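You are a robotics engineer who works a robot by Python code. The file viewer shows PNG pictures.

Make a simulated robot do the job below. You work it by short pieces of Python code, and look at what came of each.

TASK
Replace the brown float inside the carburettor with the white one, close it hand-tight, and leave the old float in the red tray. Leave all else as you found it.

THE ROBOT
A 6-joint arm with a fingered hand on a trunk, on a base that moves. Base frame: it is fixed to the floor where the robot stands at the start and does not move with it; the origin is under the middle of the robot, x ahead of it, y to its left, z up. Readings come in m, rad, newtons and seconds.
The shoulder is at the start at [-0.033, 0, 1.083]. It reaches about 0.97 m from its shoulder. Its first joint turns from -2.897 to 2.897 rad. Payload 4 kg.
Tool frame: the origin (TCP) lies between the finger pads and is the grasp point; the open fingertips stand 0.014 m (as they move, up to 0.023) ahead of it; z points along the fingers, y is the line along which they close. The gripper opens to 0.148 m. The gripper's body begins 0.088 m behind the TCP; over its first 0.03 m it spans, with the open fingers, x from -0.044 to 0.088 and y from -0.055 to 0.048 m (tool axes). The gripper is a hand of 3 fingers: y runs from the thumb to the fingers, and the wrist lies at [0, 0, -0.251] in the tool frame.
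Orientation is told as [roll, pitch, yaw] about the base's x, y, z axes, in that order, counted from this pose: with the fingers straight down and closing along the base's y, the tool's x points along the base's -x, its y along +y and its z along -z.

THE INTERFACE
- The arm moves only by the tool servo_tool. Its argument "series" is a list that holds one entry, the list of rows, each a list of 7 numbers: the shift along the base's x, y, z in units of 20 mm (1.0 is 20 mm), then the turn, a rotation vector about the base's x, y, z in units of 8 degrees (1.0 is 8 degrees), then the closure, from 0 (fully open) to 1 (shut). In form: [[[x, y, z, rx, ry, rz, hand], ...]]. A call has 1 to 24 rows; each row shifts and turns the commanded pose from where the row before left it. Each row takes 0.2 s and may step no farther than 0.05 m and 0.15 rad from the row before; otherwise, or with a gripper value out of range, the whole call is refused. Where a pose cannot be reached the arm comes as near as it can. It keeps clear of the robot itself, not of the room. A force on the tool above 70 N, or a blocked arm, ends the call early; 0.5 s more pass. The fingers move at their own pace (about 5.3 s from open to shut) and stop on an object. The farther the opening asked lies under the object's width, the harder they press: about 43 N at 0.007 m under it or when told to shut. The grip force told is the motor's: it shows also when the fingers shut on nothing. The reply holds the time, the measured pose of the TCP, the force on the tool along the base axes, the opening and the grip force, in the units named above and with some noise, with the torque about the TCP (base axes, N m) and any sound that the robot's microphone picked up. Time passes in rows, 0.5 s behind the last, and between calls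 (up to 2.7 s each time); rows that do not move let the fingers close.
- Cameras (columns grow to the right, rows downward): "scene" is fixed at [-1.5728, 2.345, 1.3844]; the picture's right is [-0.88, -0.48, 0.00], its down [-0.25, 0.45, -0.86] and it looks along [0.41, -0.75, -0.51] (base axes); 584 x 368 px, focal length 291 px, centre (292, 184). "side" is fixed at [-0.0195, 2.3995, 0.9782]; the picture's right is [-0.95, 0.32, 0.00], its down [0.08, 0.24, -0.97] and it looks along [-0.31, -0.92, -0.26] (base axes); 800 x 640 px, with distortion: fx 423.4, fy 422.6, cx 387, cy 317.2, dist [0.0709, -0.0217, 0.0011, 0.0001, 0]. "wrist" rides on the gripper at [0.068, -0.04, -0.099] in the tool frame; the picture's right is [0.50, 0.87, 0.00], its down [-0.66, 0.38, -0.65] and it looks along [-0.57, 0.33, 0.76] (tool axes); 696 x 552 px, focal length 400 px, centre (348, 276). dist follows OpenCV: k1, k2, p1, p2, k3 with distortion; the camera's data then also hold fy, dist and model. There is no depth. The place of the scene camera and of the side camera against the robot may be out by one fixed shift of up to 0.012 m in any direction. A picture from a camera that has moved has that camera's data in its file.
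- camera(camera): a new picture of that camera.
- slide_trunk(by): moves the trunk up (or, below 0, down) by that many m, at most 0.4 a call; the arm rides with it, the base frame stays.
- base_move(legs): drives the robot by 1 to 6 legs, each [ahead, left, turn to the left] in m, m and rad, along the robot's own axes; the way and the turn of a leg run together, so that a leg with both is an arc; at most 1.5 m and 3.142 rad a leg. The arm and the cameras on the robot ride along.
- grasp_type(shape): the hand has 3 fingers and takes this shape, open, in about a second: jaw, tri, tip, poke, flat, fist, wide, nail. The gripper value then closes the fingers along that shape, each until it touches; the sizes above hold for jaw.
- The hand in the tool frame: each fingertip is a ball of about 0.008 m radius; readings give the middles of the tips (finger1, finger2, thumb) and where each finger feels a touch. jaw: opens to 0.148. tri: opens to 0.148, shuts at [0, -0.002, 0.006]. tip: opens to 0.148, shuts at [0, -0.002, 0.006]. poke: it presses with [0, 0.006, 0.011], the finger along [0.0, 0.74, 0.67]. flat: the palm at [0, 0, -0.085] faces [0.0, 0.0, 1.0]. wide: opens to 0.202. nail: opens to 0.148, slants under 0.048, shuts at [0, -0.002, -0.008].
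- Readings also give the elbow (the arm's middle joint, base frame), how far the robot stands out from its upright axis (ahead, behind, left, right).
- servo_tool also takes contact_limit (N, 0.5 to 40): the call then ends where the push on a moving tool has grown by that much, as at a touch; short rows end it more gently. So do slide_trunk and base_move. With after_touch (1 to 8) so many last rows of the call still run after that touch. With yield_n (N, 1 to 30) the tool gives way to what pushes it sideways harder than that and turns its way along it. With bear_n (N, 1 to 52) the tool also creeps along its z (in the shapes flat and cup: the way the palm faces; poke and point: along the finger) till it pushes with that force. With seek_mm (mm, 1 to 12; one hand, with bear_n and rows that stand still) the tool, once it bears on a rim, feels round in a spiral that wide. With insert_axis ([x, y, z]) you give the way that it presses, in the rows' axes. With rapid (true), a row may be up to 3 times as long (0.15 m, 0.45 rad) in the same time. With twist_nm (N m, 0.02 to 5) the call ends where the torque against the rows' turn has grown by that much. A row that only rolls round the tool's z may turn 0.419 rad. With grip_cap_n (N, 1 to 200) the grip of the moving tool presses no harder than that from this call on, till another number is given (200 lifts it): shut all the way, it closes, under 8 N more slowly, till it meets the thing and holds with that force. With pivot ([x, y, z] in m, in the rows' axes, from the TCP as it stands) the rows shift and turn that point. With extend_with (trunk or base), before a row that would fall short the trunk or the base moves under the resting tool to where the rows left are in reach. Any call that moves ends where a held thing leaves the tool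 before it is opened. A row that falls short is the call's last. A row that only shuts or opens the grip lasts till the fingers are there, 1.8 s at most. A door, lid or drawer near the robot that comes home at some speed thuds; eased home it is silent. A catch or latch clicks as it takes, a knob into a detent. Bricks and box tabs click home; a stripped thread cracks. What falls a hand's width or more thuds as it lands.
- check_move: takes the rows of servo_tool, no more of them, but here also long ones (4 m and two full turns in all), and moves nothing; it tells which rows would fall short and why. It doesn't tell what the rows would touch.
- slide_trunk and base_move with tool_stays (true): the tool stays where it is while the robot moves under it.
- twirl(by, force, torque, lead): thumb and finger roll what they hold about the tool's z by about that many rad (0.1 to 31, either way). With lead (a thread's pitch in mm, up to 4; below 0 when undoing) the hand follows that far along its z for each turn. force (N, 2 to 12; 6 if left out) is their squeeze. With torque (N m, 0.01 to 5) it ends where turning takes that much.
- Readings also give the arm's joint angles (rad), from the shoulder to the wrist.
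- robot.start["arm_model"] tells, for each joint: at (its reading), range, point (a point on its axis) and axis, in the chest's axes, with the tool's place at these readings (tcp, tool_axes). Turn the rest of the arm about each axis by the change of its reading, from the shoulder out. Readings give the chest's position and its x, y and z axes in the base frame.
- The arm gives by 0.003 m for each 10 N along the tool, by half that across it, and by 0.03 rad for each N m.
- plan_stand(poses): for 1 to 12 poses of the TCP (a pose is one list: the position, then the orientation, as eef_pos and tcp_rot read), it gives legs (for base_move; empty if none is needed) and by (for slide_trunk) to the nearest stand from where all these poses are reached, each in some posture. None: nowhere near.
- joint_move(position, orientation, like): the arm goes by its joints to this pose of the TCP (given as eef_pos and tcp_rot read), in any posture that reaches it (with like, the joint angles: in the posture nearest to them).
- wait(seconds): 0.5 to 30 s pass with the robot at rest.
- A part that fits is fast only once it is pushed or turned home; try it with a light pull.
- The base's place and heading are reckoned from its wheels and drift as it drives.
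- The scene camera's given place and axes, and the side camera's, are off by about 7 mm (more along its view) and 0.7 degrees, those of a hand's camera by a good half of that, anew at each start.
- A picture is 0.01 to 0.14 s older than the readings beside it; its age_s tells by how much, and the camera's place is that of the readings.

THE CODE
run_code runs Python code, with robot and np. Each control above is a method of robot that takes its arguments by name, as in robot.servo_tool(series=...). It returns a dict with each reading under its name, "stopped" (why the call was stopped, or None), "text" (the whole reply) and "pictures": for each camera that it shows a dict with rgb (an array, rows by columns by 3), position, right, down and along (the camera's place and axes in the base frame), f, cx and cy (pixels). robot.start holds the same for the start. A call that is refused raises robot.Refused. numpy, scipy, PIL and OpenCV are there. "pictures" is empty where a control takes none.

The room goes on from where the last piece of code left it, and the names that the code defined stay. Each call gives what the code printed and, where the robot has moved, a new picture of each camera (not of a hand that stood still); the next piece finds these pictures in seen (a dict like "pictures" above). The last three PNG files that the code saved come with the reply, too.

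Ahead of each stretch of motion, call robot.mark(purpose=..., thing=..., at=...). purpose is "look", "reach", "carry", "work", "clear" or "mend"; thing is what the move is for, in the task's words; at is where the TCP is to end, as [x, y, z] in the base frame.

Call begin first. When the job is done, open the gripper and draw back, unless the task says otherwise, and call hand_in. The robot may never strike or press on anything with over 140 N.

Request:
begin()

```text
The code runs in /workdir/runs/start0.
t: 0.0
eef_pos: [0.3397, -0.0684, 1.1221]
tcp_rot: [0.001, 0.001, 0.001]
wrist_force: [-0.1, -0.3, -0.4]
wrist_torque: [0.02, 0.0, 0.03]
grip_width: 0.148
finger_force: 0.1
shape: jaw
fingertips: [[0.071, 0.0414, 0.0057], [-0.0712, 0.041, 0.0067], [0.0, -0.0819, 0.0067]]
joint angles: [0.211, -0.152, 0.0, 1.918, 0.037, 1.216, -1.791]
elbow: [0.011, 0.0048, 1.4572]
trunk travel left (down, up): [-0.236, 0.081]
robot x, y, heading: [-0.0003, 0.0023, -0.004]
stands out: [0.421, 0.299, 0.359, 0.26]
chest position: [-0.0629, -0.0001, 1.0888]
chest axes: [[0.9866, 0.0, -0.1631], [0.0, 1.0, 0.0], [0.1631, 0.0, 0.9866]]
at 0 s; pictures: scene, wrist, side
```

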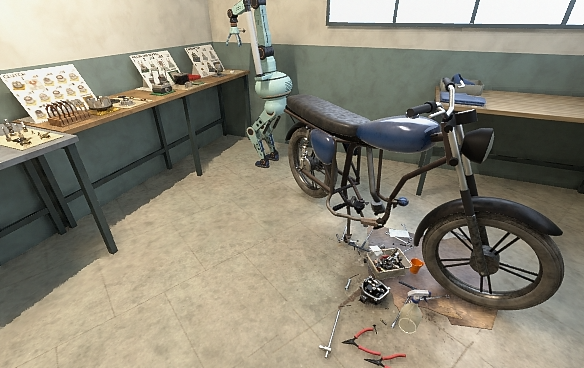

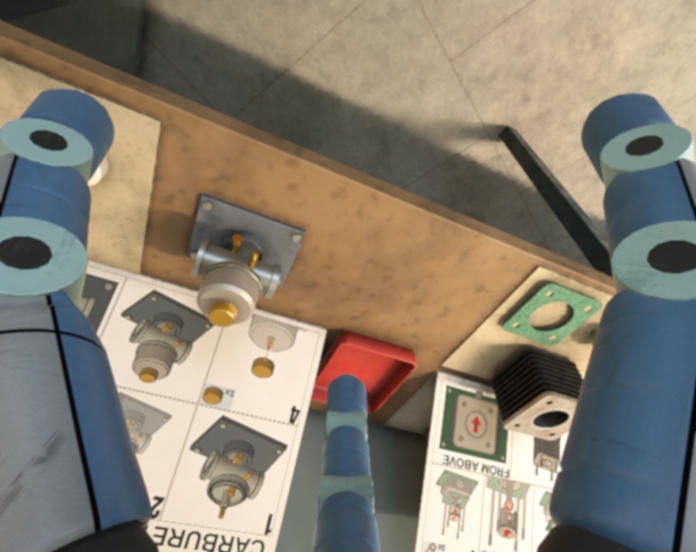

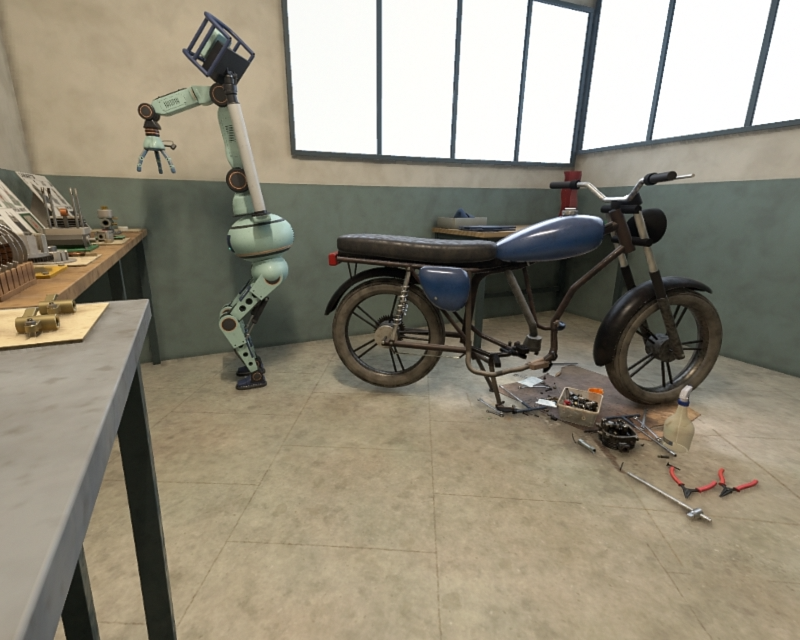

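```python
from PIL import Image
import cv2
s=robot.start
print(s.keys())
print(s['arm_model'])
for k,p in s['pictures'].items():
    print(k,{a:b for a,b in p.items() if a!='rgb'})
def crop(p,x0,y0,x1,y1,sc,name,rot=False):
    im=Image.fromarray(p['rgb']).crop((x0,y0,x1,y1)).resize((int((x1-x0)*sc),int((y1-y0)*sc)),Image.BICUBIC)
    if rot: im=im.rotate(180)
    im.save(name)
P0=s['pictures']
crop(P0['wrist'],60,150,460,552,3,'a.png',True)
crop(P0['side'],0,150,200,300,6,'b.png')
crop(P0['scene'],130,20,280,120,8,'c.png')
```

```text
dict_keys(['stopped', 'text', 't', 'eef_pos', 'tcp_rot', 'wrist_force', 'wrist_torque', 'grip_width', 'finger_force', 'shape', 'fingertips', 'joint angles', 'elbow', 'trunk travel left (down, up)', 'robot x, y, heading', 'stands out', 'chest position', 'chest axes', 'pictures', 'arm_model'])
{'at': [0.21049, -0.15272, 0.0, 1.91794, 0.0363, 1.21615, -1.79106], 'range': [[-2.86234, 2.86234], [-1.46608, 2.05949], [0.0, 0.0], [0.03491, 2.56563], [-2.86234, 2.86234], [-2.00713, 2.00713], [-3.00197, 3.00197]], 'point': [[0.03, 0.0, -0.1675], [0.03, 0.0, 0.0], [0.0133, 0.0036, 0.111], [0.0111, 0.004, 0.3758], [0.1244, -0.0202, 0.3918], [0.3499, -0.0683, 0.3463], [0.3613, -0.0683, 0.2773]], 'axis': [[0.0, 0.0, -1.0], [0.2089, 0.9779, 0.0], [0.0, 0.0, 0.0], [0.2089, 0.9779, 0.0], [0.9595, -0.205, -0.1932], [0.2156, 0.9758, 0.0356], [0.1633, -0.0001, -0.9866]], 'slides': [False, False, False, False, False, False, False], 'tcp': [0.3908, -0.0683, 0.099], 'tool_axes': [[-0.9866, 0.0, -0.1633], [0.0, 1.0, -0.0001], [0.1633, -0.0001, -0.9866]]}
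scene {'position': array([-1.5728,  2.345 ,  1.3844]), 'right': array([-0.8789, -0.477 ,  0.    ]), 'down': array([-0.2456,  0.4524, -0.8573]), 'along': array([ 0.409 , -0.7535, -0.5148]), 'f': 291.2, 'cx': 292.0, 'cy': 184.0, 'age_s': 0.045}
wrist {'position': array([ 0.2699, -0.1074,  1.2224]), 'right': array([-0.5002,  0.8659,  0.0009]), 'down': array([0.6551, 0.3778, 0.6543]), 'along': array([ 0.5662,  0.3279, -0.7562]), 'f': 399.5, 'cx': 348.0, 'cy': 276.0, 'age_s': 0.039}
side {'position': array([-0.0195,  2.3995,  0.9782]), 'right': array([-0.9484,  0.317 ,  0.    ]), 'down': array([ 0.0818,  0.2448, -0.9661]), 'along': array([-0.3063, -0.9163, -0.2581]), 'f': 423.4, 'cx': 387.0, 'cy': 317.2, 'fy': 422.6, 'dist': array([ 0.0709, -0.0217,  0.0011,  0.0001,  0.    ]), 'model': 'radial', 'age_s': 0.05}
at 0 s; pictures: a.png, b.png, c.png
```

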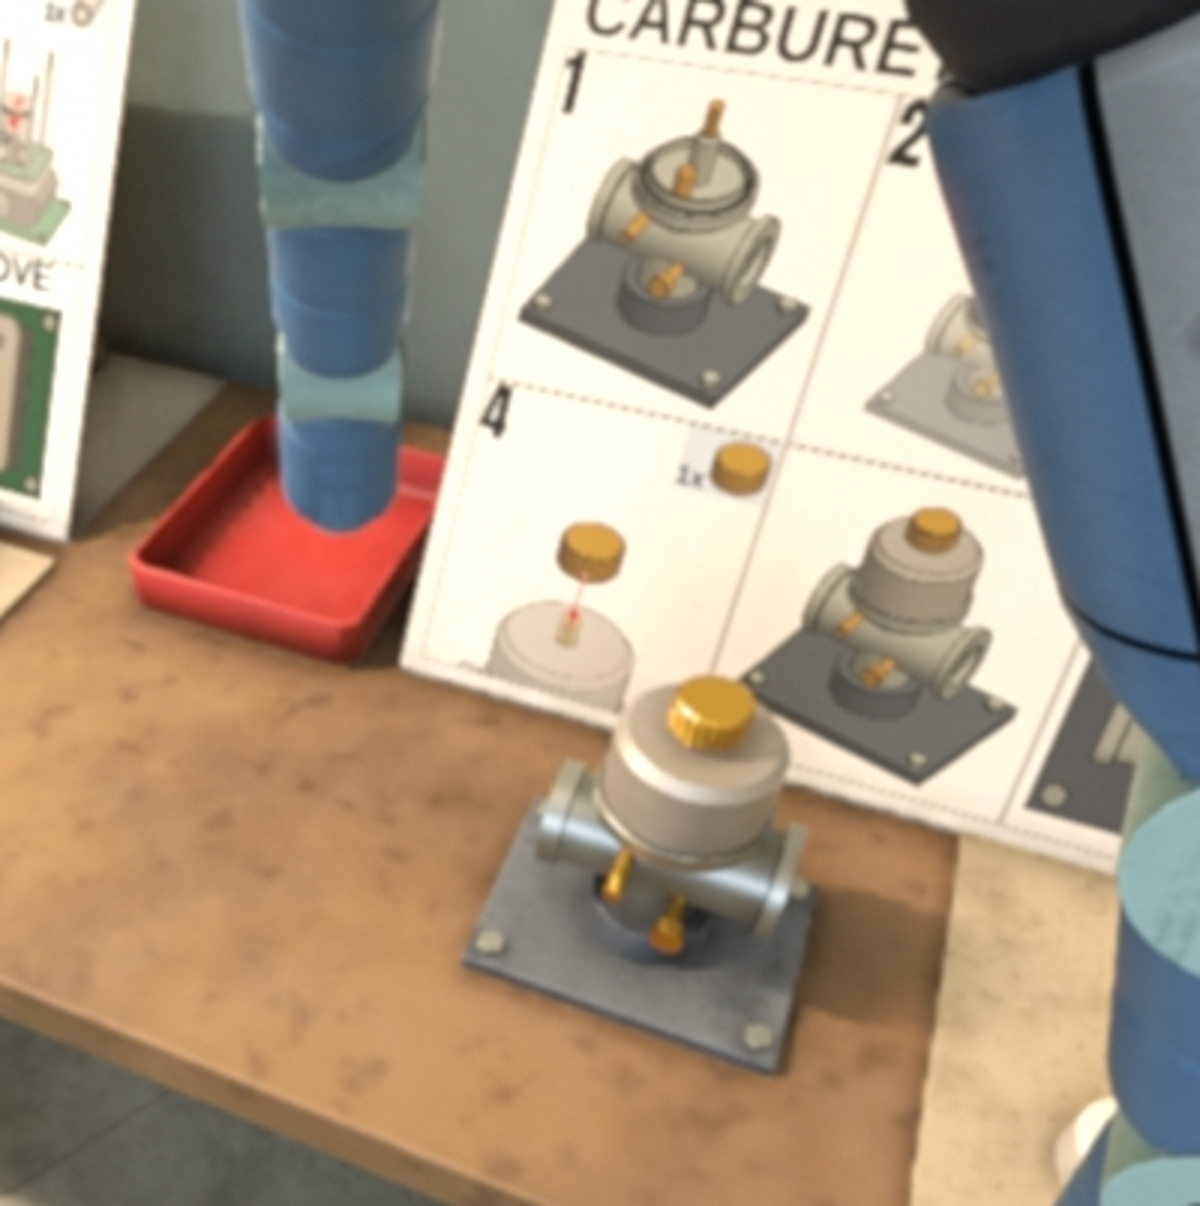

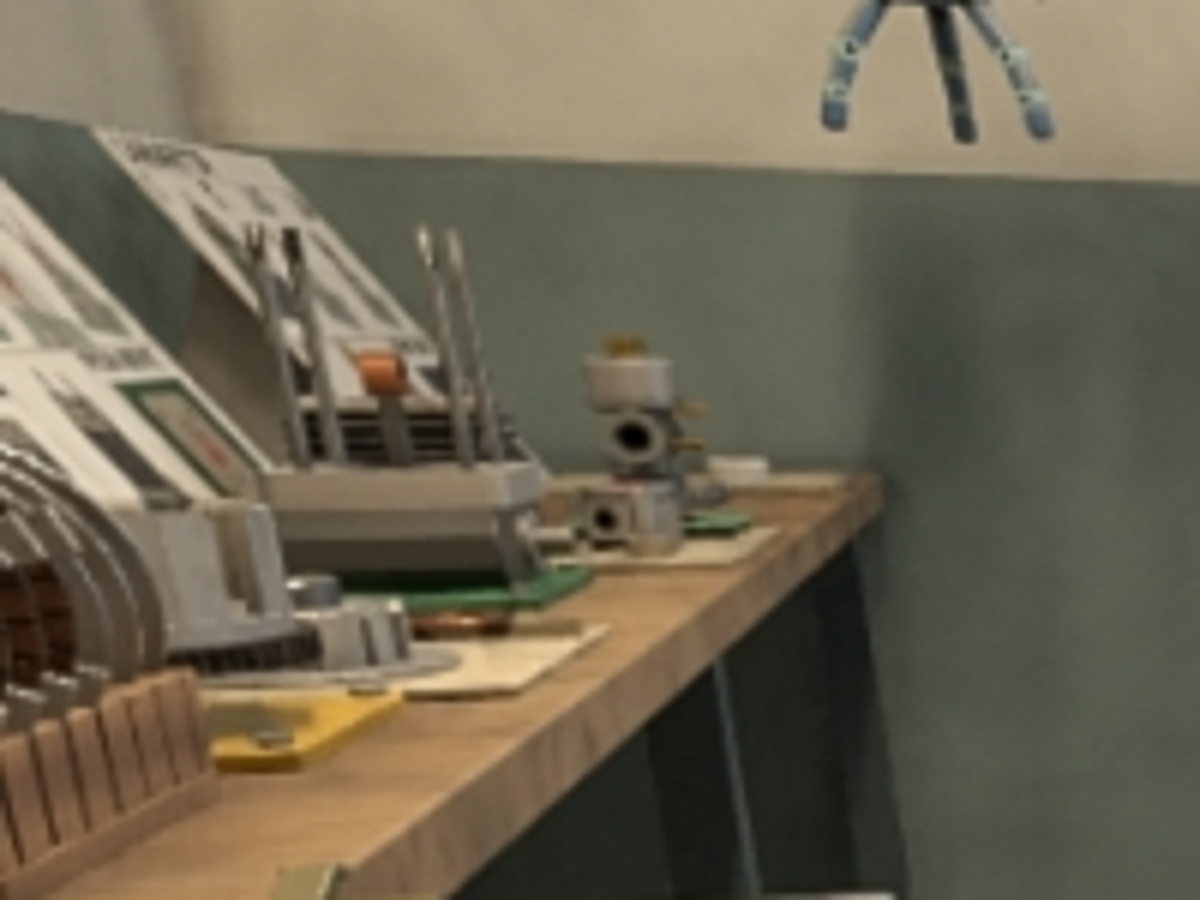

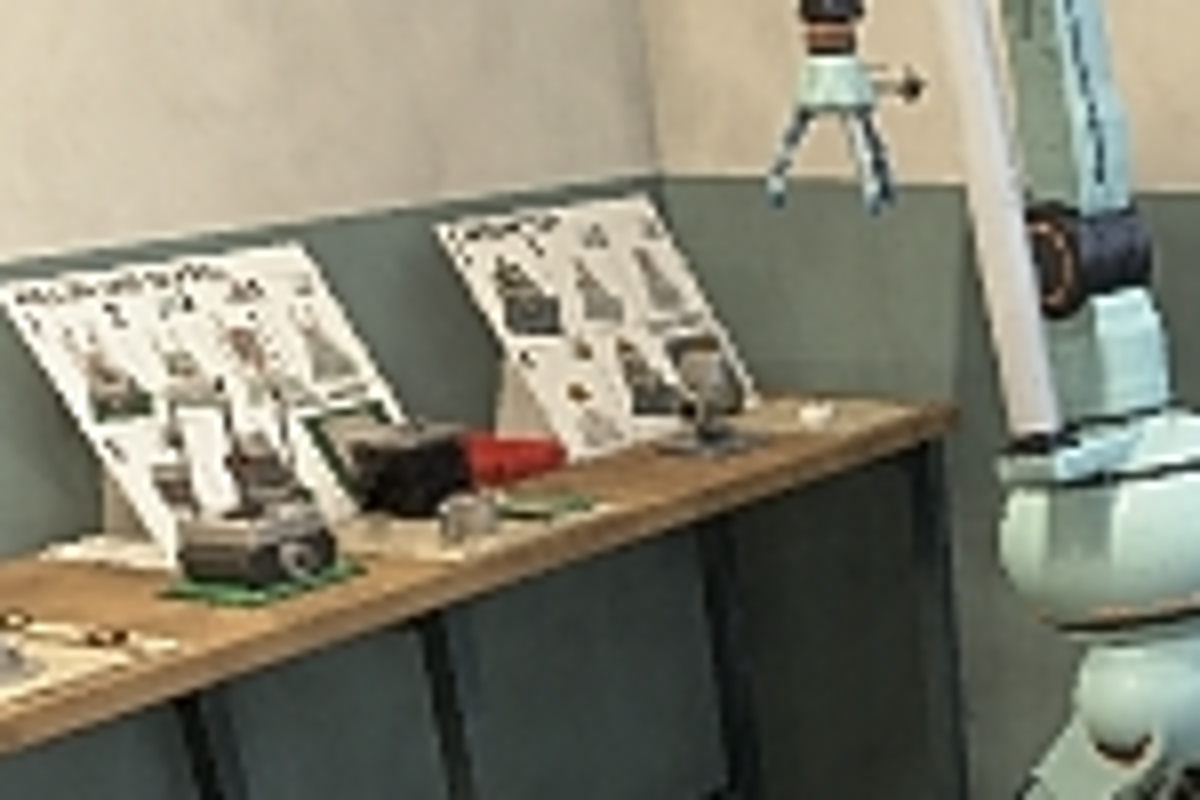

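```python
from scipy.spatial.transform import Rotation as Rot
from scipy.optimize import least_squares
np.set_printoptions(precision=4,suppress=True)
def ray(p,u,v):
    fy=p.get('fy',p['f'])
    if 'dist' in p:
        K=np.array([[p['f'],0,p['cx']],[0,fy,p['cy']],[0,0,1]])
        x,y=cv2.undistortPoints(np.array([[[u,v]]],float),K,np.array(p['dist']))[0,0]
    else: x,y=(u-p['cx'])/p['f'],(v-p['cy'])/fy
    d=np.array(p['along'])+x*np.array(p['right'])+y*np.array(p['down'])
    return np.array(p['position']),d/np.linalg.norm(d)
def proj(p,X):
    X=np.atleast_2d(X)-p['position']
    z=X@p['along'];x=X@p['right']/z;y=X@p['down']/z
    if 'dist' in p:
        k1,k2,p1,p2,k3=p['dist'];r=x*x+y*y;s=1+k1*r+k2*r*r+k3*r**3
        x,y=x*s+2*p1*x*y+p2*(r+2*x*x),y*s+p1*(r+2*y*y)+2*p2*x*y
    return np.c_[p['cx']+p['f']*x,p['cy']+p.get('fy',p['f'])*y]
def tri(*obs):
    A=np.zeros((3,3));b=np.zeros(3)
    for p,u,v in obs:
        o,d=ray(p,u,v);M=np.eye(3)-np.outer(d,d);A+=M;b+=M@o
    X=np.linalg.solve(A,b)
    return X,[np.round(proj(p,X)[0]-[u,v],1) for p,u,v in obs]
def onz(p,u,v,z):
    o,d=ray(p,u,v);return o+d*(z-o[2])/d[2]
W,S,C=P0['wrist'],P0['side'],P0['scene']
wa=lambda x,y:(460-x/3,552-y/3)
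print('nut',tri((W,*wa(713,703)),(S,104.2,206.7)))
print('float',tri((S,738/6,150+460/6),(C,130+815/8,20+405/8),(W,88,168)))
print('bench corner',tri((S,880/6,150+475/6),(C,130+957/8,20+402/8)))
print('tray corner',tri((W,*wa(355,632)),(C,130+565/8,20+443/8)))
for z in (0.76,0.78,0.80):
    print(z)
    for n,q in dict(pl1=(465,958),pl2=(780,1066),pl3=(818,885),board=(402,665),board2=(1115,868),tray1=(135,600),tray2=(350,660),edge1=(0,985),edge2=(540,1200),mat1=(960,840),mat2=(912,1200)).items(): print(' ',n,onz(W,*wa(*q),z))
    print(' edge side',onz(S,880/6,150+475/6,z),onz(S,345/6,150+860/6,z))
```

```text
nut (array([ 0.5818, -0.0699,  0.9525]), [array([-0.2,  0.9]), array([0.2, 0.1])])
float (array([ 0.5604, -0.2432,  0.8376]), [array([-0.1,  2.6]), array([ 0.1, -1.6]), array([ 4.1, -1.6])])
bench corner (array([ 0.4855, -0.4498,  0.8135]), [array([1.1, 2.3]), array([-0.4, -1.3])])
tray corner (array([0.6746, 0.1155, 0.8269]), [array([-0.1, -5.2]), array([-0.6, -0.6])])
0.76
  pl1 [0.5768 0.0009 0.76  ]
  pl2 [ 0.594  -0.1428  0.76  ]
  pl3 [ 0.7021 -0.1299  0.76  ]
  board [0.7431 0.1224 0.76  ]
  board2 [ 0.7862 -0.2544  0.76  ]
  tray1 [0.7143 0.2916 0.76  ]
  tray2 [0.7319 0.1506 0.76  ]
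  edge1 [0.4568 0.1789 0.76  ]
  edge2 [ 0.4858 -0.0769  0.76  ]
  mat1 [ 0.7667 -0.1842  0.76  ]
  mat2 [ 0.5606 -0.2064  0.76  ]
 edge side [ 0.7132 -1.7044  0.76  ] [0.4108 1.1538 0.76  ]
0.78
  pl1 [ 0.5635 -0.0038  0.78  ]
  pl2 [ 0.58   -0.1413  0.78  ]
  pl3 [ 0.6834 -0.1289  0.78  ]
  board [0.7226 0.1125 0.78  ]
  board2 [ 0.7639 -0.248   0.78  ]
  tray1 [0.695  0.2743 0.78  ]
  tray2 [0.7119 0.1394 0.78  ]
  edge1 [0.4487 0.1665 0.78  ]
  edge2 [ 0.4765 -0.0782  0.78  ]
  mat1 [ 0.7453 -0.1808  0.78  ]
  mat2 [ 0.548  -0.2021  0.78  ]
 edge side [ 0.646  -1.3282  0.78  ] [0.3713 1.268  0.78  ]
0.8
  pl1 [ 0.5502 -0.0085  0.8   ]
  pl2 [ 0.566  -0.1398  0.8   ]
  pl3 [ 0.6647 -0.1279  0.8   ]
  board [0.7022 0.1025 0.8   ]
  board2 [ 0.7416 -0.2417  0.8   ]
  tray1 [0.6758 0.2571 0.8   ]
  tray2 [0.6919 0.1283 0.8   ]
  edge1 [0.4406 0.1542 0.8   ]
  edge2 [ 0.4671 -0.0796  0.8   ]
  mat1 [ 0.7238 -0.1775  0.8   ]
  mat2 [ 0.5354 -0.1979  0.8   ]
 edge side [ 0.5789 -0.9521  0.8   ] [0.3319 1.3822 0.8   ]
at 0 s; pictures: none, as the robot has not moved
```

```python
last=dict(robot.start); hand=0.0
LOG=[]
def show(r,full=False):
    global last
    last=r
    if full: print(r['text'])
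    else: print({k:r.get(k) for k in ('stopped','eef_pos','tcp_rot','wrist_force','wrist_torque','grip_width','finger_force')})
    return r
def Rof(rpy): return Rot.from_euler('xyz',rpy)
def path_rows(wps,yaw=None,h=None,v=0.03,n=None,tail=0,rpy=None,hspan=(0,1)):
    # flowing path through waypoints from the measured pose; ease in and out
    p0=np.array(last['eef_pos']);pts=np.vstack([p0]+[np.array(w,float) for w in wps])
    seg=np.linalg.norm(np.diff(pts,axis=0),axis=1);cum=np.r_[0,np.cumsum(seg)];L=cum[-1]
    if rpy is None and yaw is not None: rpy=[0,0,yaw]
    rv=np.zeros(3) if rpy is None else (Rof(rpy)*Rof(last['tcp_rot']).inv()).as_rotvec()
    h1=hand if h is None else h
    if n is None: n=int(np.clip(np.ceil(max(L/v*1.4,np.linalg.norm(rv)/0.13*1.4,abs(h1-hand)*26,2)),2,24-tail))
    t=np.linspace(0,1,n+1);s=0.25*t+0.75*(3*t*t-2*t**3)
    P=np.c_[[np.interp(s*L,cum,pts[:,i]) for i in range(3)]].T
    hs=hand+(h1-hand)*np.clip((t-hspan[0])/(hspan[1]-hspan[0]),0,1)
    rows=[list((P[i+1]-P[i])/0.02)+list(rv*(s[i+1]-s[i])/np.radians(8))+[float(hs[i+1])] for i in range(n)]
    rows+=[[0]*6+[h1]]*tail
    return [[float(x) for x in r] for r in rows],h1
def go(wps,yaw=None,h=None,v=0.03,n=None,tail=0,rpy=None,hspan=(0,1),full=False,**kw):
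    global hand
    if np.ndim(wps)==1: wps=[wps]
    rows,h1=path_rows(wps,yaw,h,v,n,tail,rpy,hspan)
    r=robot.servo_tool(series=[rows],**kw);hand=h1
    return show(r,full)
def pic(c='wrist',n=1):
    rs=[robot.camera(camera=c)['pictures'][c] for _ in range(n)]
    p=dict(rs[-1]);p['rgb']=np.mean([r['rgb'].astype(float) for r in rs],0).round().astype(np.uint8)
    for k in ('position','right','down','along'): p[k]=np.mean([r[k] for r in rs],0)
    return p
rows,_=path_rows([[0.582,-0.07,0.95]],yaw=np.radians(-50))
print(robot.check_move(series=[rows])['text'])
print(robot.plan_stand(poses=[[0.582,-0.07,0.95,0,0,-0.9],[0.56,-0.243,0.83,0,0,-0.9],[0.73,0.18,0.85,0,0,-0.5],[0.55,0.1,0.83,0,0,-0.9],[0.582,-0.07,1.05,0,0,-0.9]])['text'])
robot.mark(purpose='reach',thing='brass nut on the carburettor',at=[0.582,-0.07,0.952])
show(robot.grasp_type(shape='tip'))
r=go([0.47,-0.07,1.08],yaw=np.radians(-50),full=True)
```

```text
every row is in reach
fingertips at the last pose, as now bent (base frame): [[0.567, 0.011, 0.944], [0.658, -0.098, 0.944], [0.518, -0.123, 0.944]]
legs: [[0.225, 0.0, 0.0]]
by: 0.0
{'stopped': None, 'eef_pos': [0.3397, -0.0684, 1.1221], 'tcp_rot': [0.001, 0.001, 0.001], 'wrist_force': [0.0, -0.4, -0.1], 'wrist_torque': [0.0, 0.01, -0.01], 'grip_width': 0.148, 'finger_force': 0.2}
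t: 3.4
eef_pos: [0.47, -0.0696, 1.0799]
tcp_rot: [-0.004, 0.0, -0.872]
wrist_force: [-0.3, -1.1, -0.2]
wrist_torque: [0.01, 0.01, 0.0]
grip_width: 0.148
finger_force: 0.2
shape: tip
fingertips: [[0.071, 0.0414, 0.0057], [-0.0712, 0.041, 0.0067], [0.0, -0.0819, 0.0067]]
joint angles: [0.152, 0.211, 0.0, 1.562, 0.024, 1.21, -0.855]
elbow: [0.1349, -0.0161, 1.4189]
joints allow a turn about the tool's z of: [3.84, -2.094]
trunk travel left (down, up): [-0.236, 0.081]
robot x, y, heading: [-0.0003, 0.0023, -0.004]
stands out: [0.557, 0.299, 0.359, 0.26]
chest position: [-0.0627, -0.0001, 1.0888]
chest axes: [[0.9866, 0.0, -0.1632], [0.0, 1.0, 0.0], [0.1632, 0.0, 0.9866]]
at 3 s; pictures: scene, wrist, side
```

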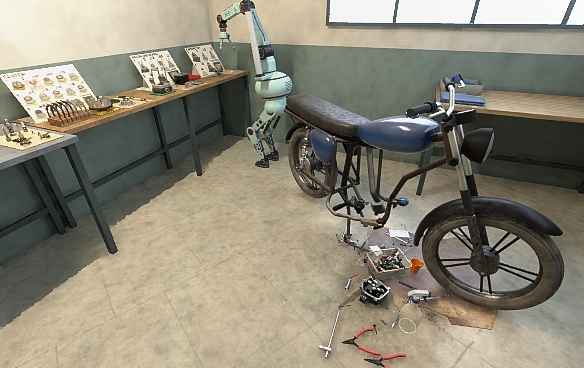

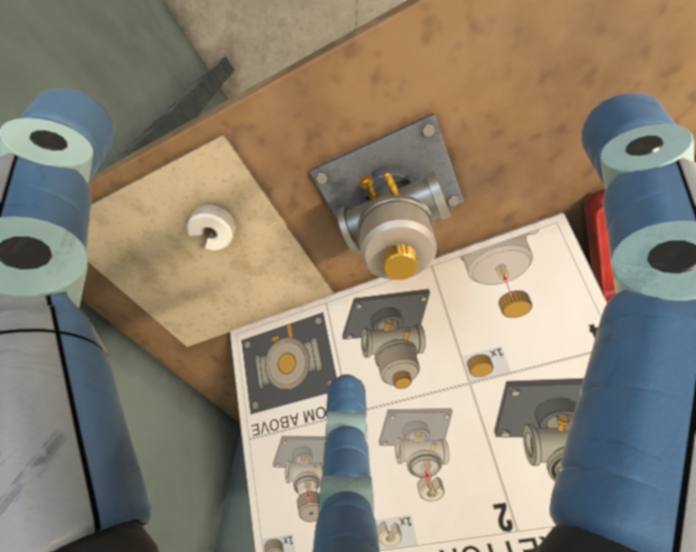

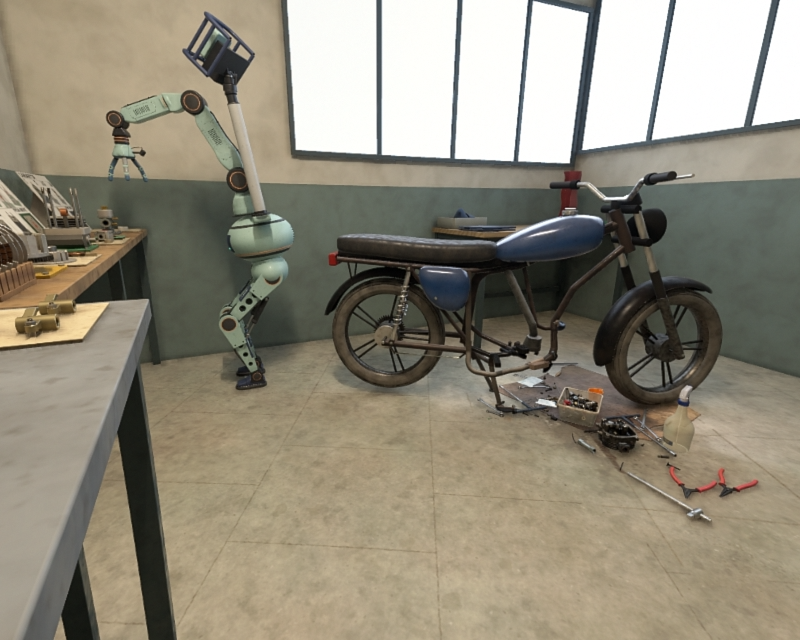

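```python
W1=pic('wrist',4)
crop(W1,300,100,480,300,6,'a.png')
crop(W1,240,380,500,552,5,'b.png',True)
crop(W1,170,185,250,265,10,'c.png')
print({a:b for a,b in W1.items() if a!='rgb'})
```

```text
{'position': array([ 0.3954, -0.0437,  1.1799]), 'right': array([ 0.3423,  0.9396, -0.0022]), 'down': array([ 0.7134, -0.2582,  0.6515]), 'along': array([ 0.6115, -0.2245, -0.7587]), 'f': 399.5, 'cx': 348.0, 'cy': 276.0, 'age_s': 0.048}
at 3 s; pictures: a.png, b.png, c.png
```

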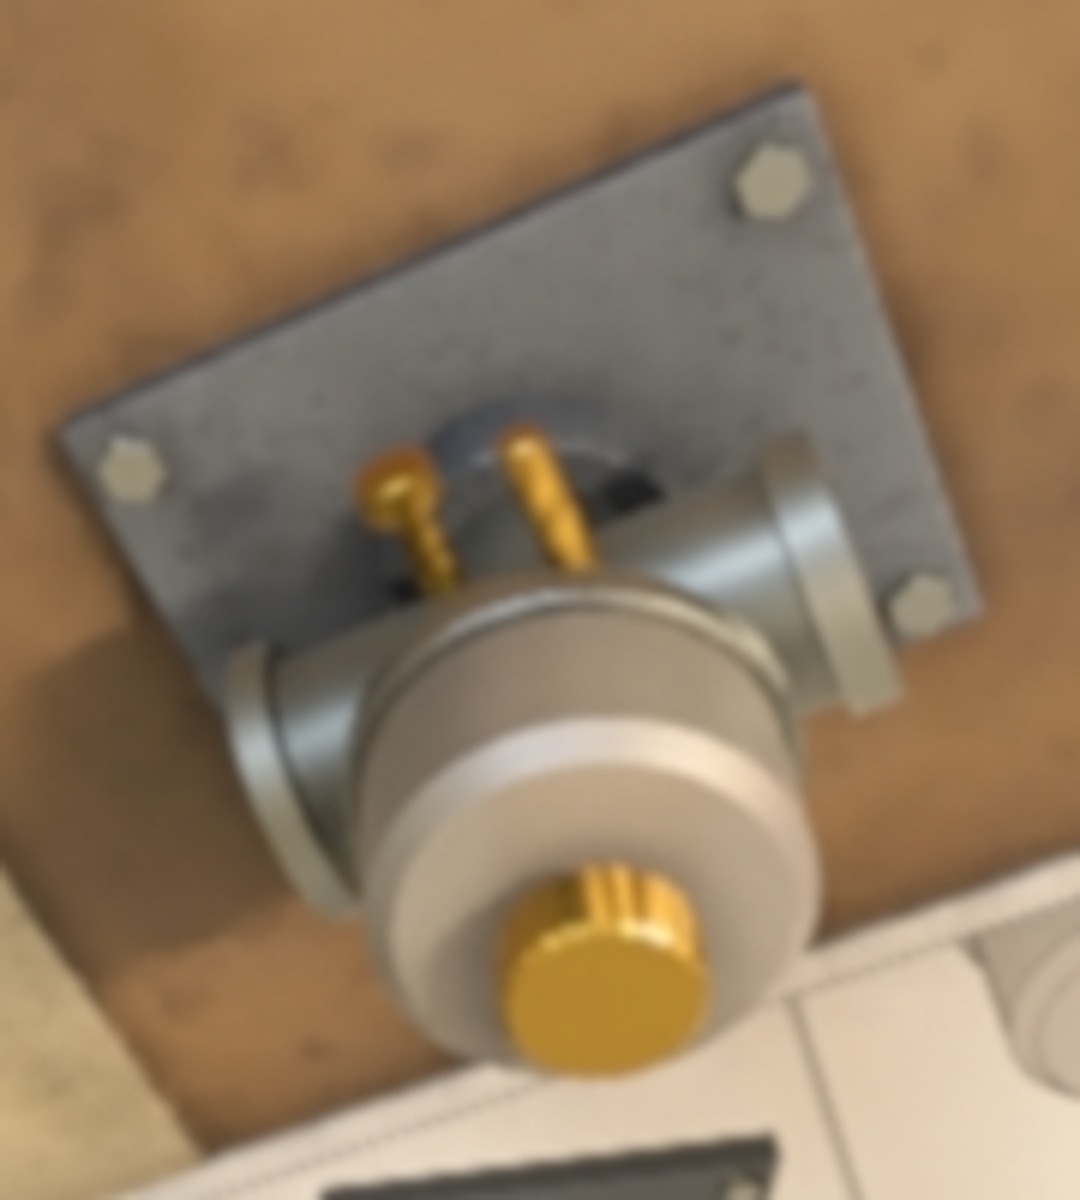

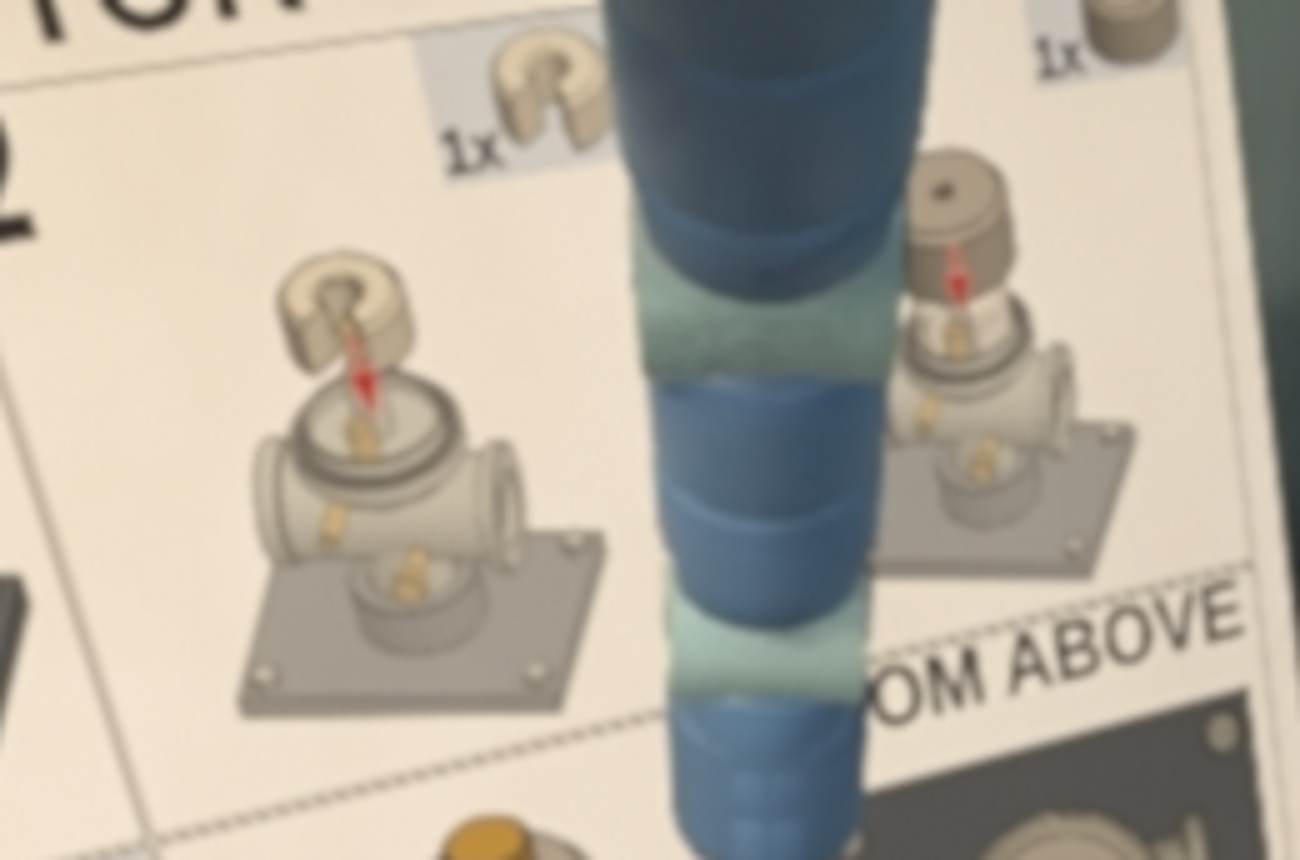

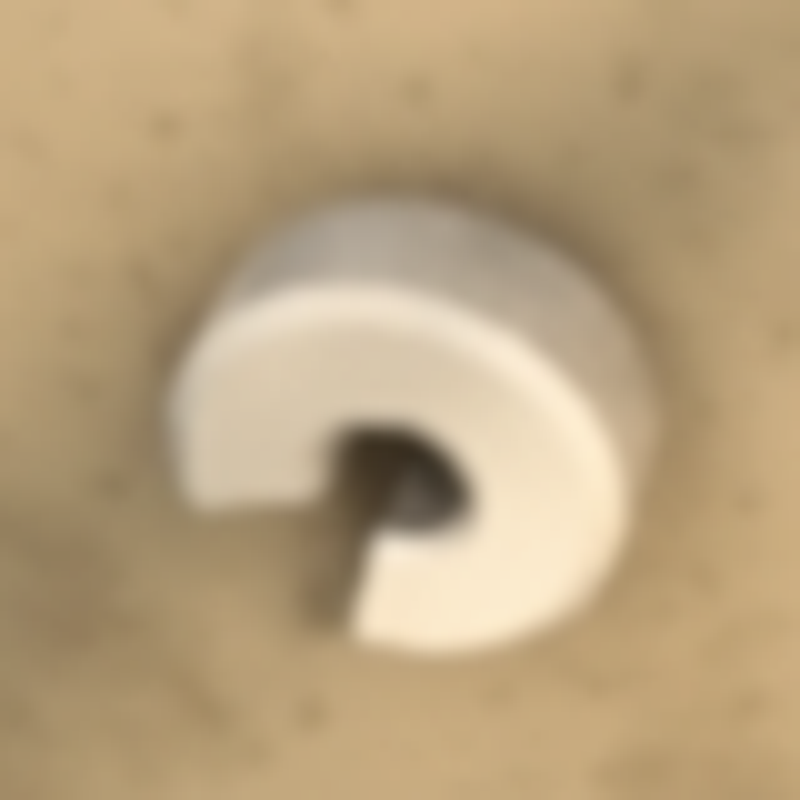

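```python
crop(W,170,180,330,340,7,'a.png')
a1=lambda x,y:(300+x/6,100+y/6)
print('nut',tri((W,*wa(713,703)),(W1,*a1(606,1000))), tri((W,*wa(713,703)),(W1,*a1(606,1000)),(S,104.2,206.7)))
print('bolt1',tri((W,*wa(490,940)),(W1,*a1(773,182))))
print('bolt2',tri((W,*wa(757,1036)),(W1,*a1(132,470))))
print('board',tri((W,*wa(402,665)),(W1,563,213)))
print('mat',tri((W,160,122),(W1,224,136)))
print('float',tri((W1,170+40,185+47.5),(S,738/6,150+457/6)))
for q in ([0.582,-0.07,0.95],[0.56,-0.243,0.83],[0.70,0.17,0.85],[0.68,0.17,0.86],[0.55,0.1,0.83],[0.582,-0.07,1.05]):
    rows,_=path_rows([q],yaw=np.radians(-50));print(q,robot.check_move(series=[rows])['text'])
```

```text
nut (array([ 0.5838, -0.0706,  0.9507]), [array([-1.1,  0.6]), array([ 0.7, -1.4])]) (array([ 0.5822, -0.0706,  0.9527]), [array([-1. ,  1.1]), array([ 0.5, -1.3]), array([0.1, 0.1])])
bolt1 (array([ 0.5406, -0.0222,  0.8346]), [array([-0.8,  0.1]), array([ 0.8, -1. ])])
bolt2 (array([ 0.551 , -0.1268,  0.8341]), [array([-0.8,  0.2]), array([ 0.5, -0.9])])
board (array([0.6739, 0.0881, 0.8279]), [array([-0.4,  0. ]), array([ 0.5, -0.4])])
mat (array([ 0.4872, -0.1968,  0.824 ]), [array([-0.6,  0.1]), array([ 0.3, -0.6])])
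float (array([ 0.5588, -0.2488,  0.8536]), [array([-0.1, -0.2]), array([-0., -0.])])
[0.582, -0.07, 0.95] every row is in reach
fingertips at the last pose, as now bent (base frame): [[0.567, 0.01, 0.944], [0.658, -0.099, 0.945], [0.518, -0.123, 0.944]]
[0.56, -0.243, 0.83] every row is in reach
fingertips at the last pose, as now bent (base frame): [[0.545, -0.163, 0.825], [0.636, -0.272, 0.825], [0.496, -0.296, 0.824]]
[0.7, 0.17, 0.85] would fall short: row 16, 17, 18, 19 (row 16: the arm is stretched; short by 0.003 m and 0.0 rad; no clear posture reaches the last pose from here; it does with the base 0.1 m ahead and 0.0 to the left; it does with the tool turned by [0.332, -0.401, 0.0] rad about the base axes; with extend_with the robot looks for a place from which the rows are in reach)
fingertips at the last pose, as now bent (base frame): [[0.685, 0.251, 0.844], [0.776, 0.142, 0.845], [0.636, 0.117, 0.844]]
[0.68, 0.17, 0.86] would fall short: row 19 (row 19: the arm is stretched; short by 0.006 m and 0.0 rad; the last pose is in reach with the trunk moved by 0.05 m; with extend_with the robot looks for a place from which the rows are in reach)
fingertips at the last pose, as now bent (base frame): [[0.664, 0.251, 0.855], [0.756, 0.142, 0.855], [0.616, 0.117, 0.854]]
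[0.55, 0.1, 0.83] every row is in reach
fingertips at the last pose, as now bent (base frame): [[0.535, 0.18, 0.825], [0.626, 0.071, 0.825], [0.486, 0.047, 0.824]]
[0.582, -0.07, 1.05] every row is in reach
fingertips at the last pose, as now bent (base frame): [[0.567, 0.01, 1.045], [0.658, -0.099, 1.045], [0.518, -0.123, 1.044]]
at 3 s; pictures: scene, wrist, side, a.png
```

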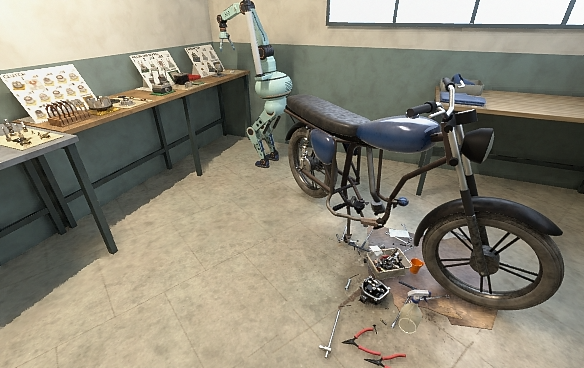

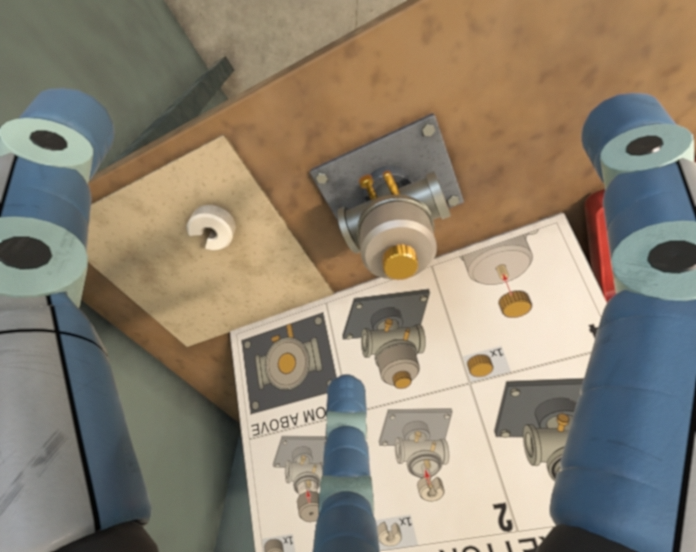

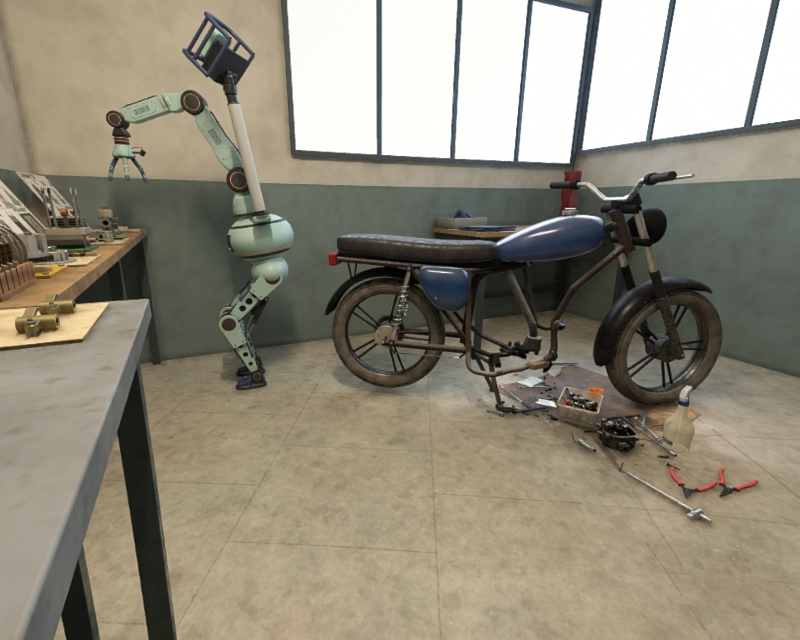

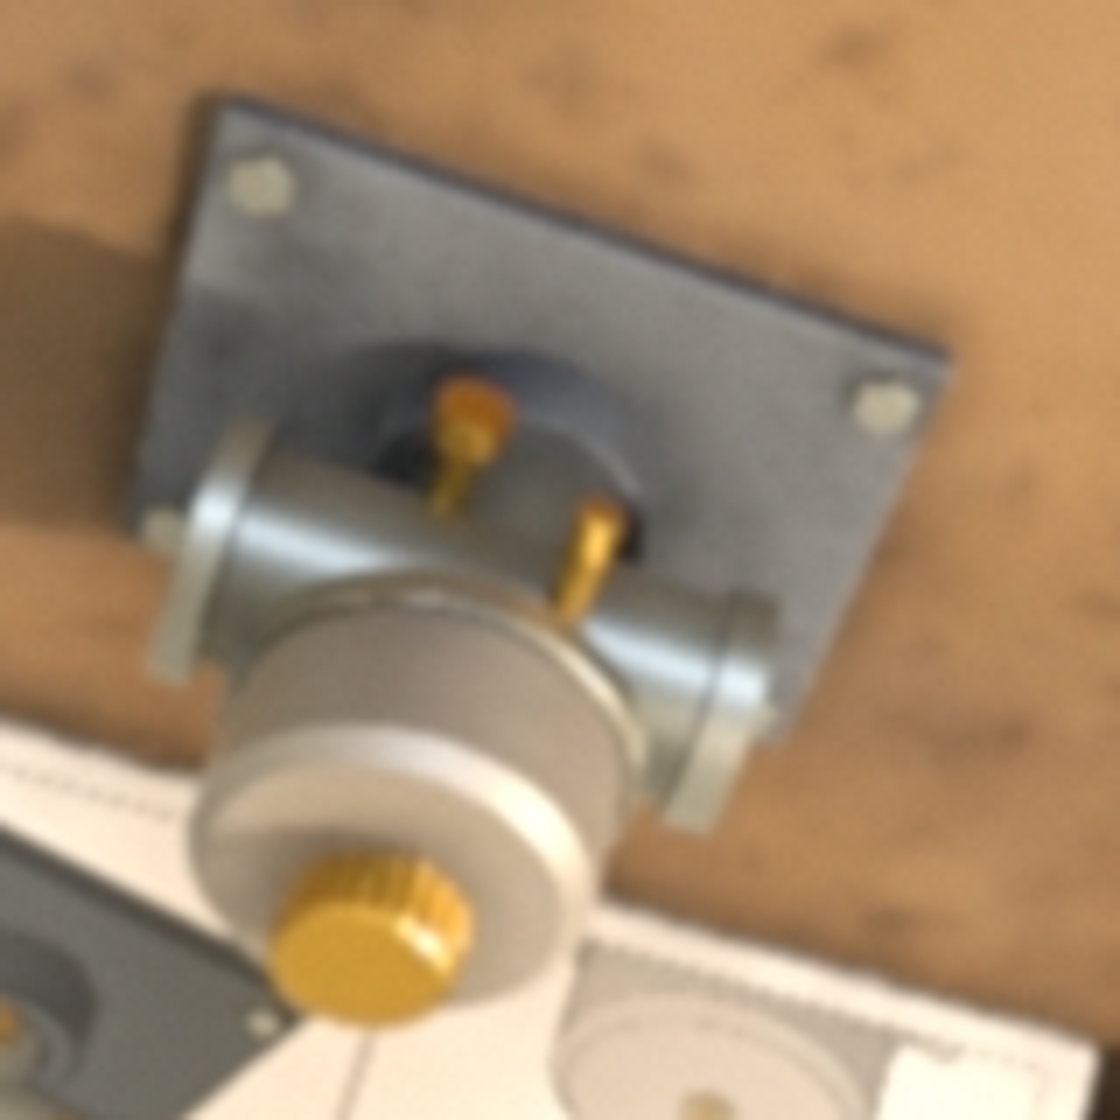

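```python
for q in ((355,632),(130,562),(265,418)): print('tray rim',onz(W,*wa(*q),0.845))
for q in ((350,660),(135,600)): print('tray foot',onz(W,*wa(*q),0.82))
robot.mark(purpose='reach',thing='brass nut on the carburettor',at=[0.582,-0.07,0.952])
r=show(robot.base_move(legs=[[0.11,0,0]]),True)
W2=pic('wrist',4);R2=last
crop(W2,290,10,490,210,6,'a.png')
```

```text
tray rim [0.6659 0.1112 0.845 ]
tray rim [0.6564 0.239  0.845 ]
tray rim [0.8092 0.2531 0.845 ]
tray foot [0.6719 0.1171 0.82  ]
tray foot [0.6566 0.2398 0.82  ]
t: 5.1
eef_pos: [0.5783, -0.069, 1.0808]
tcp_rot: [-0.001, -0.001, -0.869]
wrist_force: [0.4, 0.6, 0.8]
wrist_torque: [0.0, -0.01, -0.01]
grip_width: 0.148
finger_force: 0.1
shape: tip
fingertips: [[0.071, 0.0414, 0.0057], [-0.0712, 0.041, 0.0067], [0.0, -0.0819, 0.0067]]
joint angles: [0.152, 0.209, 0.0, 1.564, 0.024, 1.208, -0.857]
elbow: [0.2471, -0.0176, 1.4179]
trunk travel left (down, up): [-0.236, 0.081]
robot x, y, heading: [0.1094, -0.0003, -0.001]
stands out: [0.557, 0.299, 0.359, 0.26]
chest position: [0.0462, 0.0001, 1.0898]
chest axes: [[0.9867, 0.002, -0.1627], [-0.002, 1.0, 0.0], [0.1627, 0.0003, 0.9867]]
at 5 s; pictures: scene, wrist, side, a.png
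```

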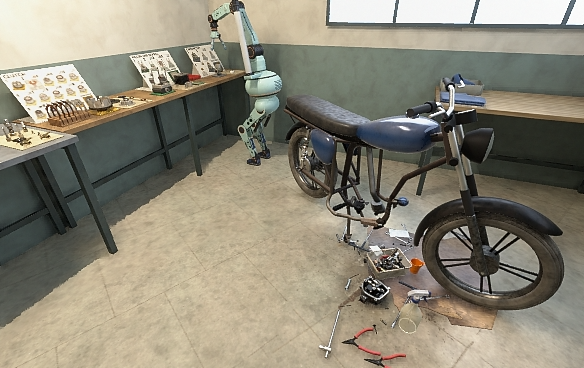

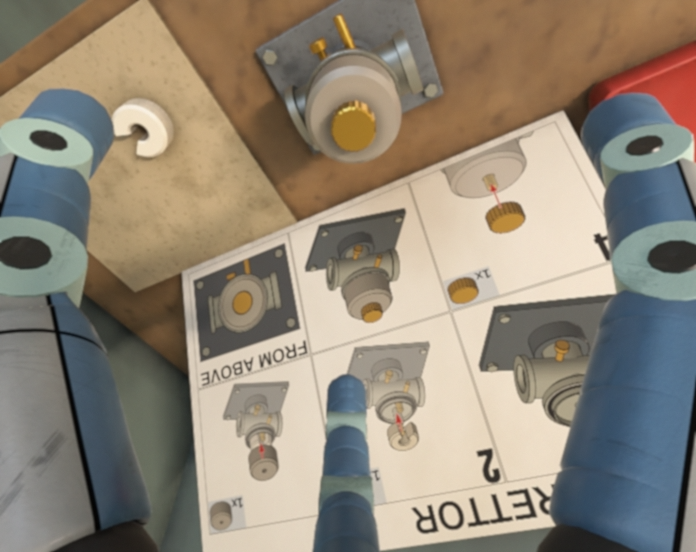

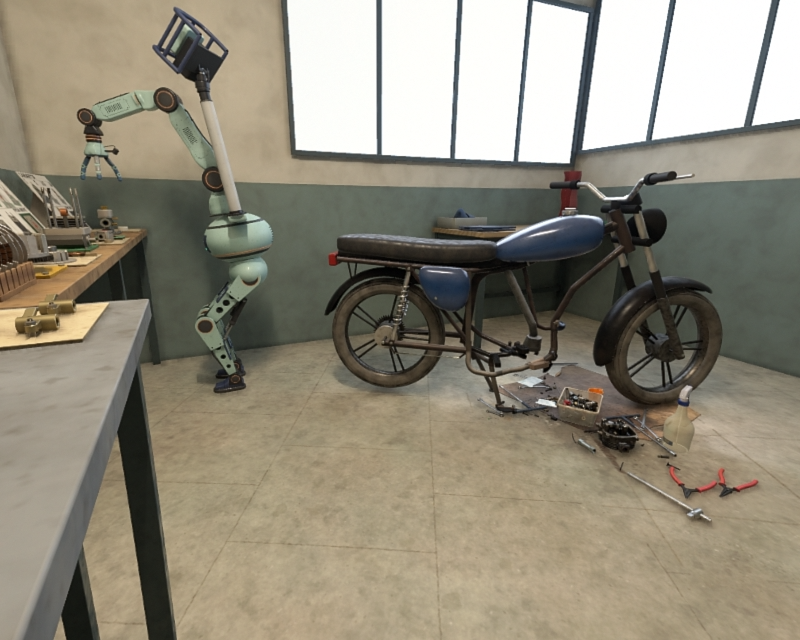

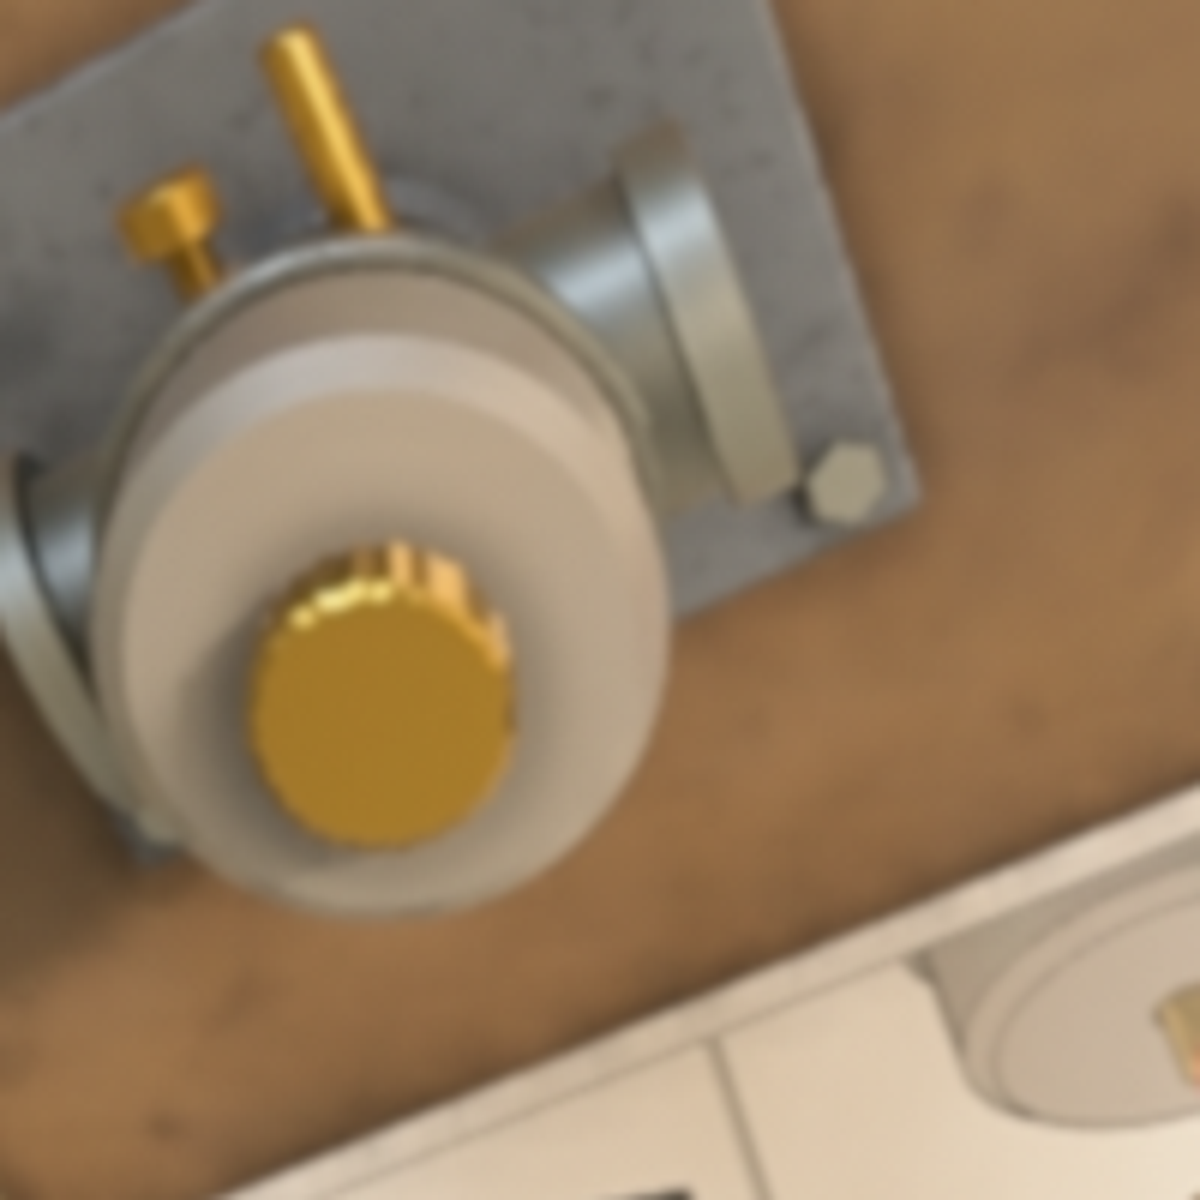

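```python
a2=lambda x,y:(290+x/6,10+y/6)
a0=lambda x,y:(170+x/7,180+y/7)
X,e=tri((W,*a0(364,968)),(W1,*a1(606,1000)),(W2,*a2(382,718)));print(X,e)
print(onz(W2,*a2(382,718),0.952),np.linalg.norm(onz(W2,*a2(250,718),0.952)-onz(W2,*a2(514,718),0.952)))
r=go([X[0],X[1],0.985],yaw=np.radians(-50),h=0.62,tail=2,full=True)
W3=pic('wrist',4);R3=last
crop(W3,230,100,470,340,5,'a.png')
S3=pic('side',6)
crop(S3,70,170,140,240,14,'b.png')
```

```text
[ 0.5875 -0.0703  0.9476] [array([-0.9, -0. ]), array([ 2.1, -0.6]), array([-1.4, -0. ])]
[ 0.5862 -0.069   0.952 ] 0.02511731758719991
t: 9.0
eef_pos: [0.5894, -0.0706, 0.9844]
tcp_rot: [-0.001, -0.001, -0.869]
wrist_force: [0.8, -0.6, -0.9]
mean force: [0.15, 0.33, 0.19]
wrist_torque: [0.01, 0.01, 0.04]
grip_width: 0.0561
finger_force: 0.1
shape: tip
fingertips: [[0.0306, 0.0186, 0.0062], [-0.0311, 0.0178, 0.0063], [0.0001, -0.0362, 0.0058]]
joint angles: [0.148, 0.326, 0.0, 1.674, 0.026, 0.981, -0.86]
elbow: [0.2843, -0.0227, 1.3933]
joints allow a turn about the tool's z of: [3.84, -2.094]
trunk travel left (down, up): [-0.236, 0.081]
robot x, y, heading: [0.1097, -0.0003, -0.001]
stands out: [0.55, 0.299, 0.359, 0.26]
chest position: [0.046, 0.0001, 1.0891]
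chest axes: [[0.9866, 0.002, -0.163], [-0.002, 1.0, 0.0], [0.163, 0.0003, 0.9866]]
at 9 s; pictures: scene, wrist, side, a.png, b.png
```

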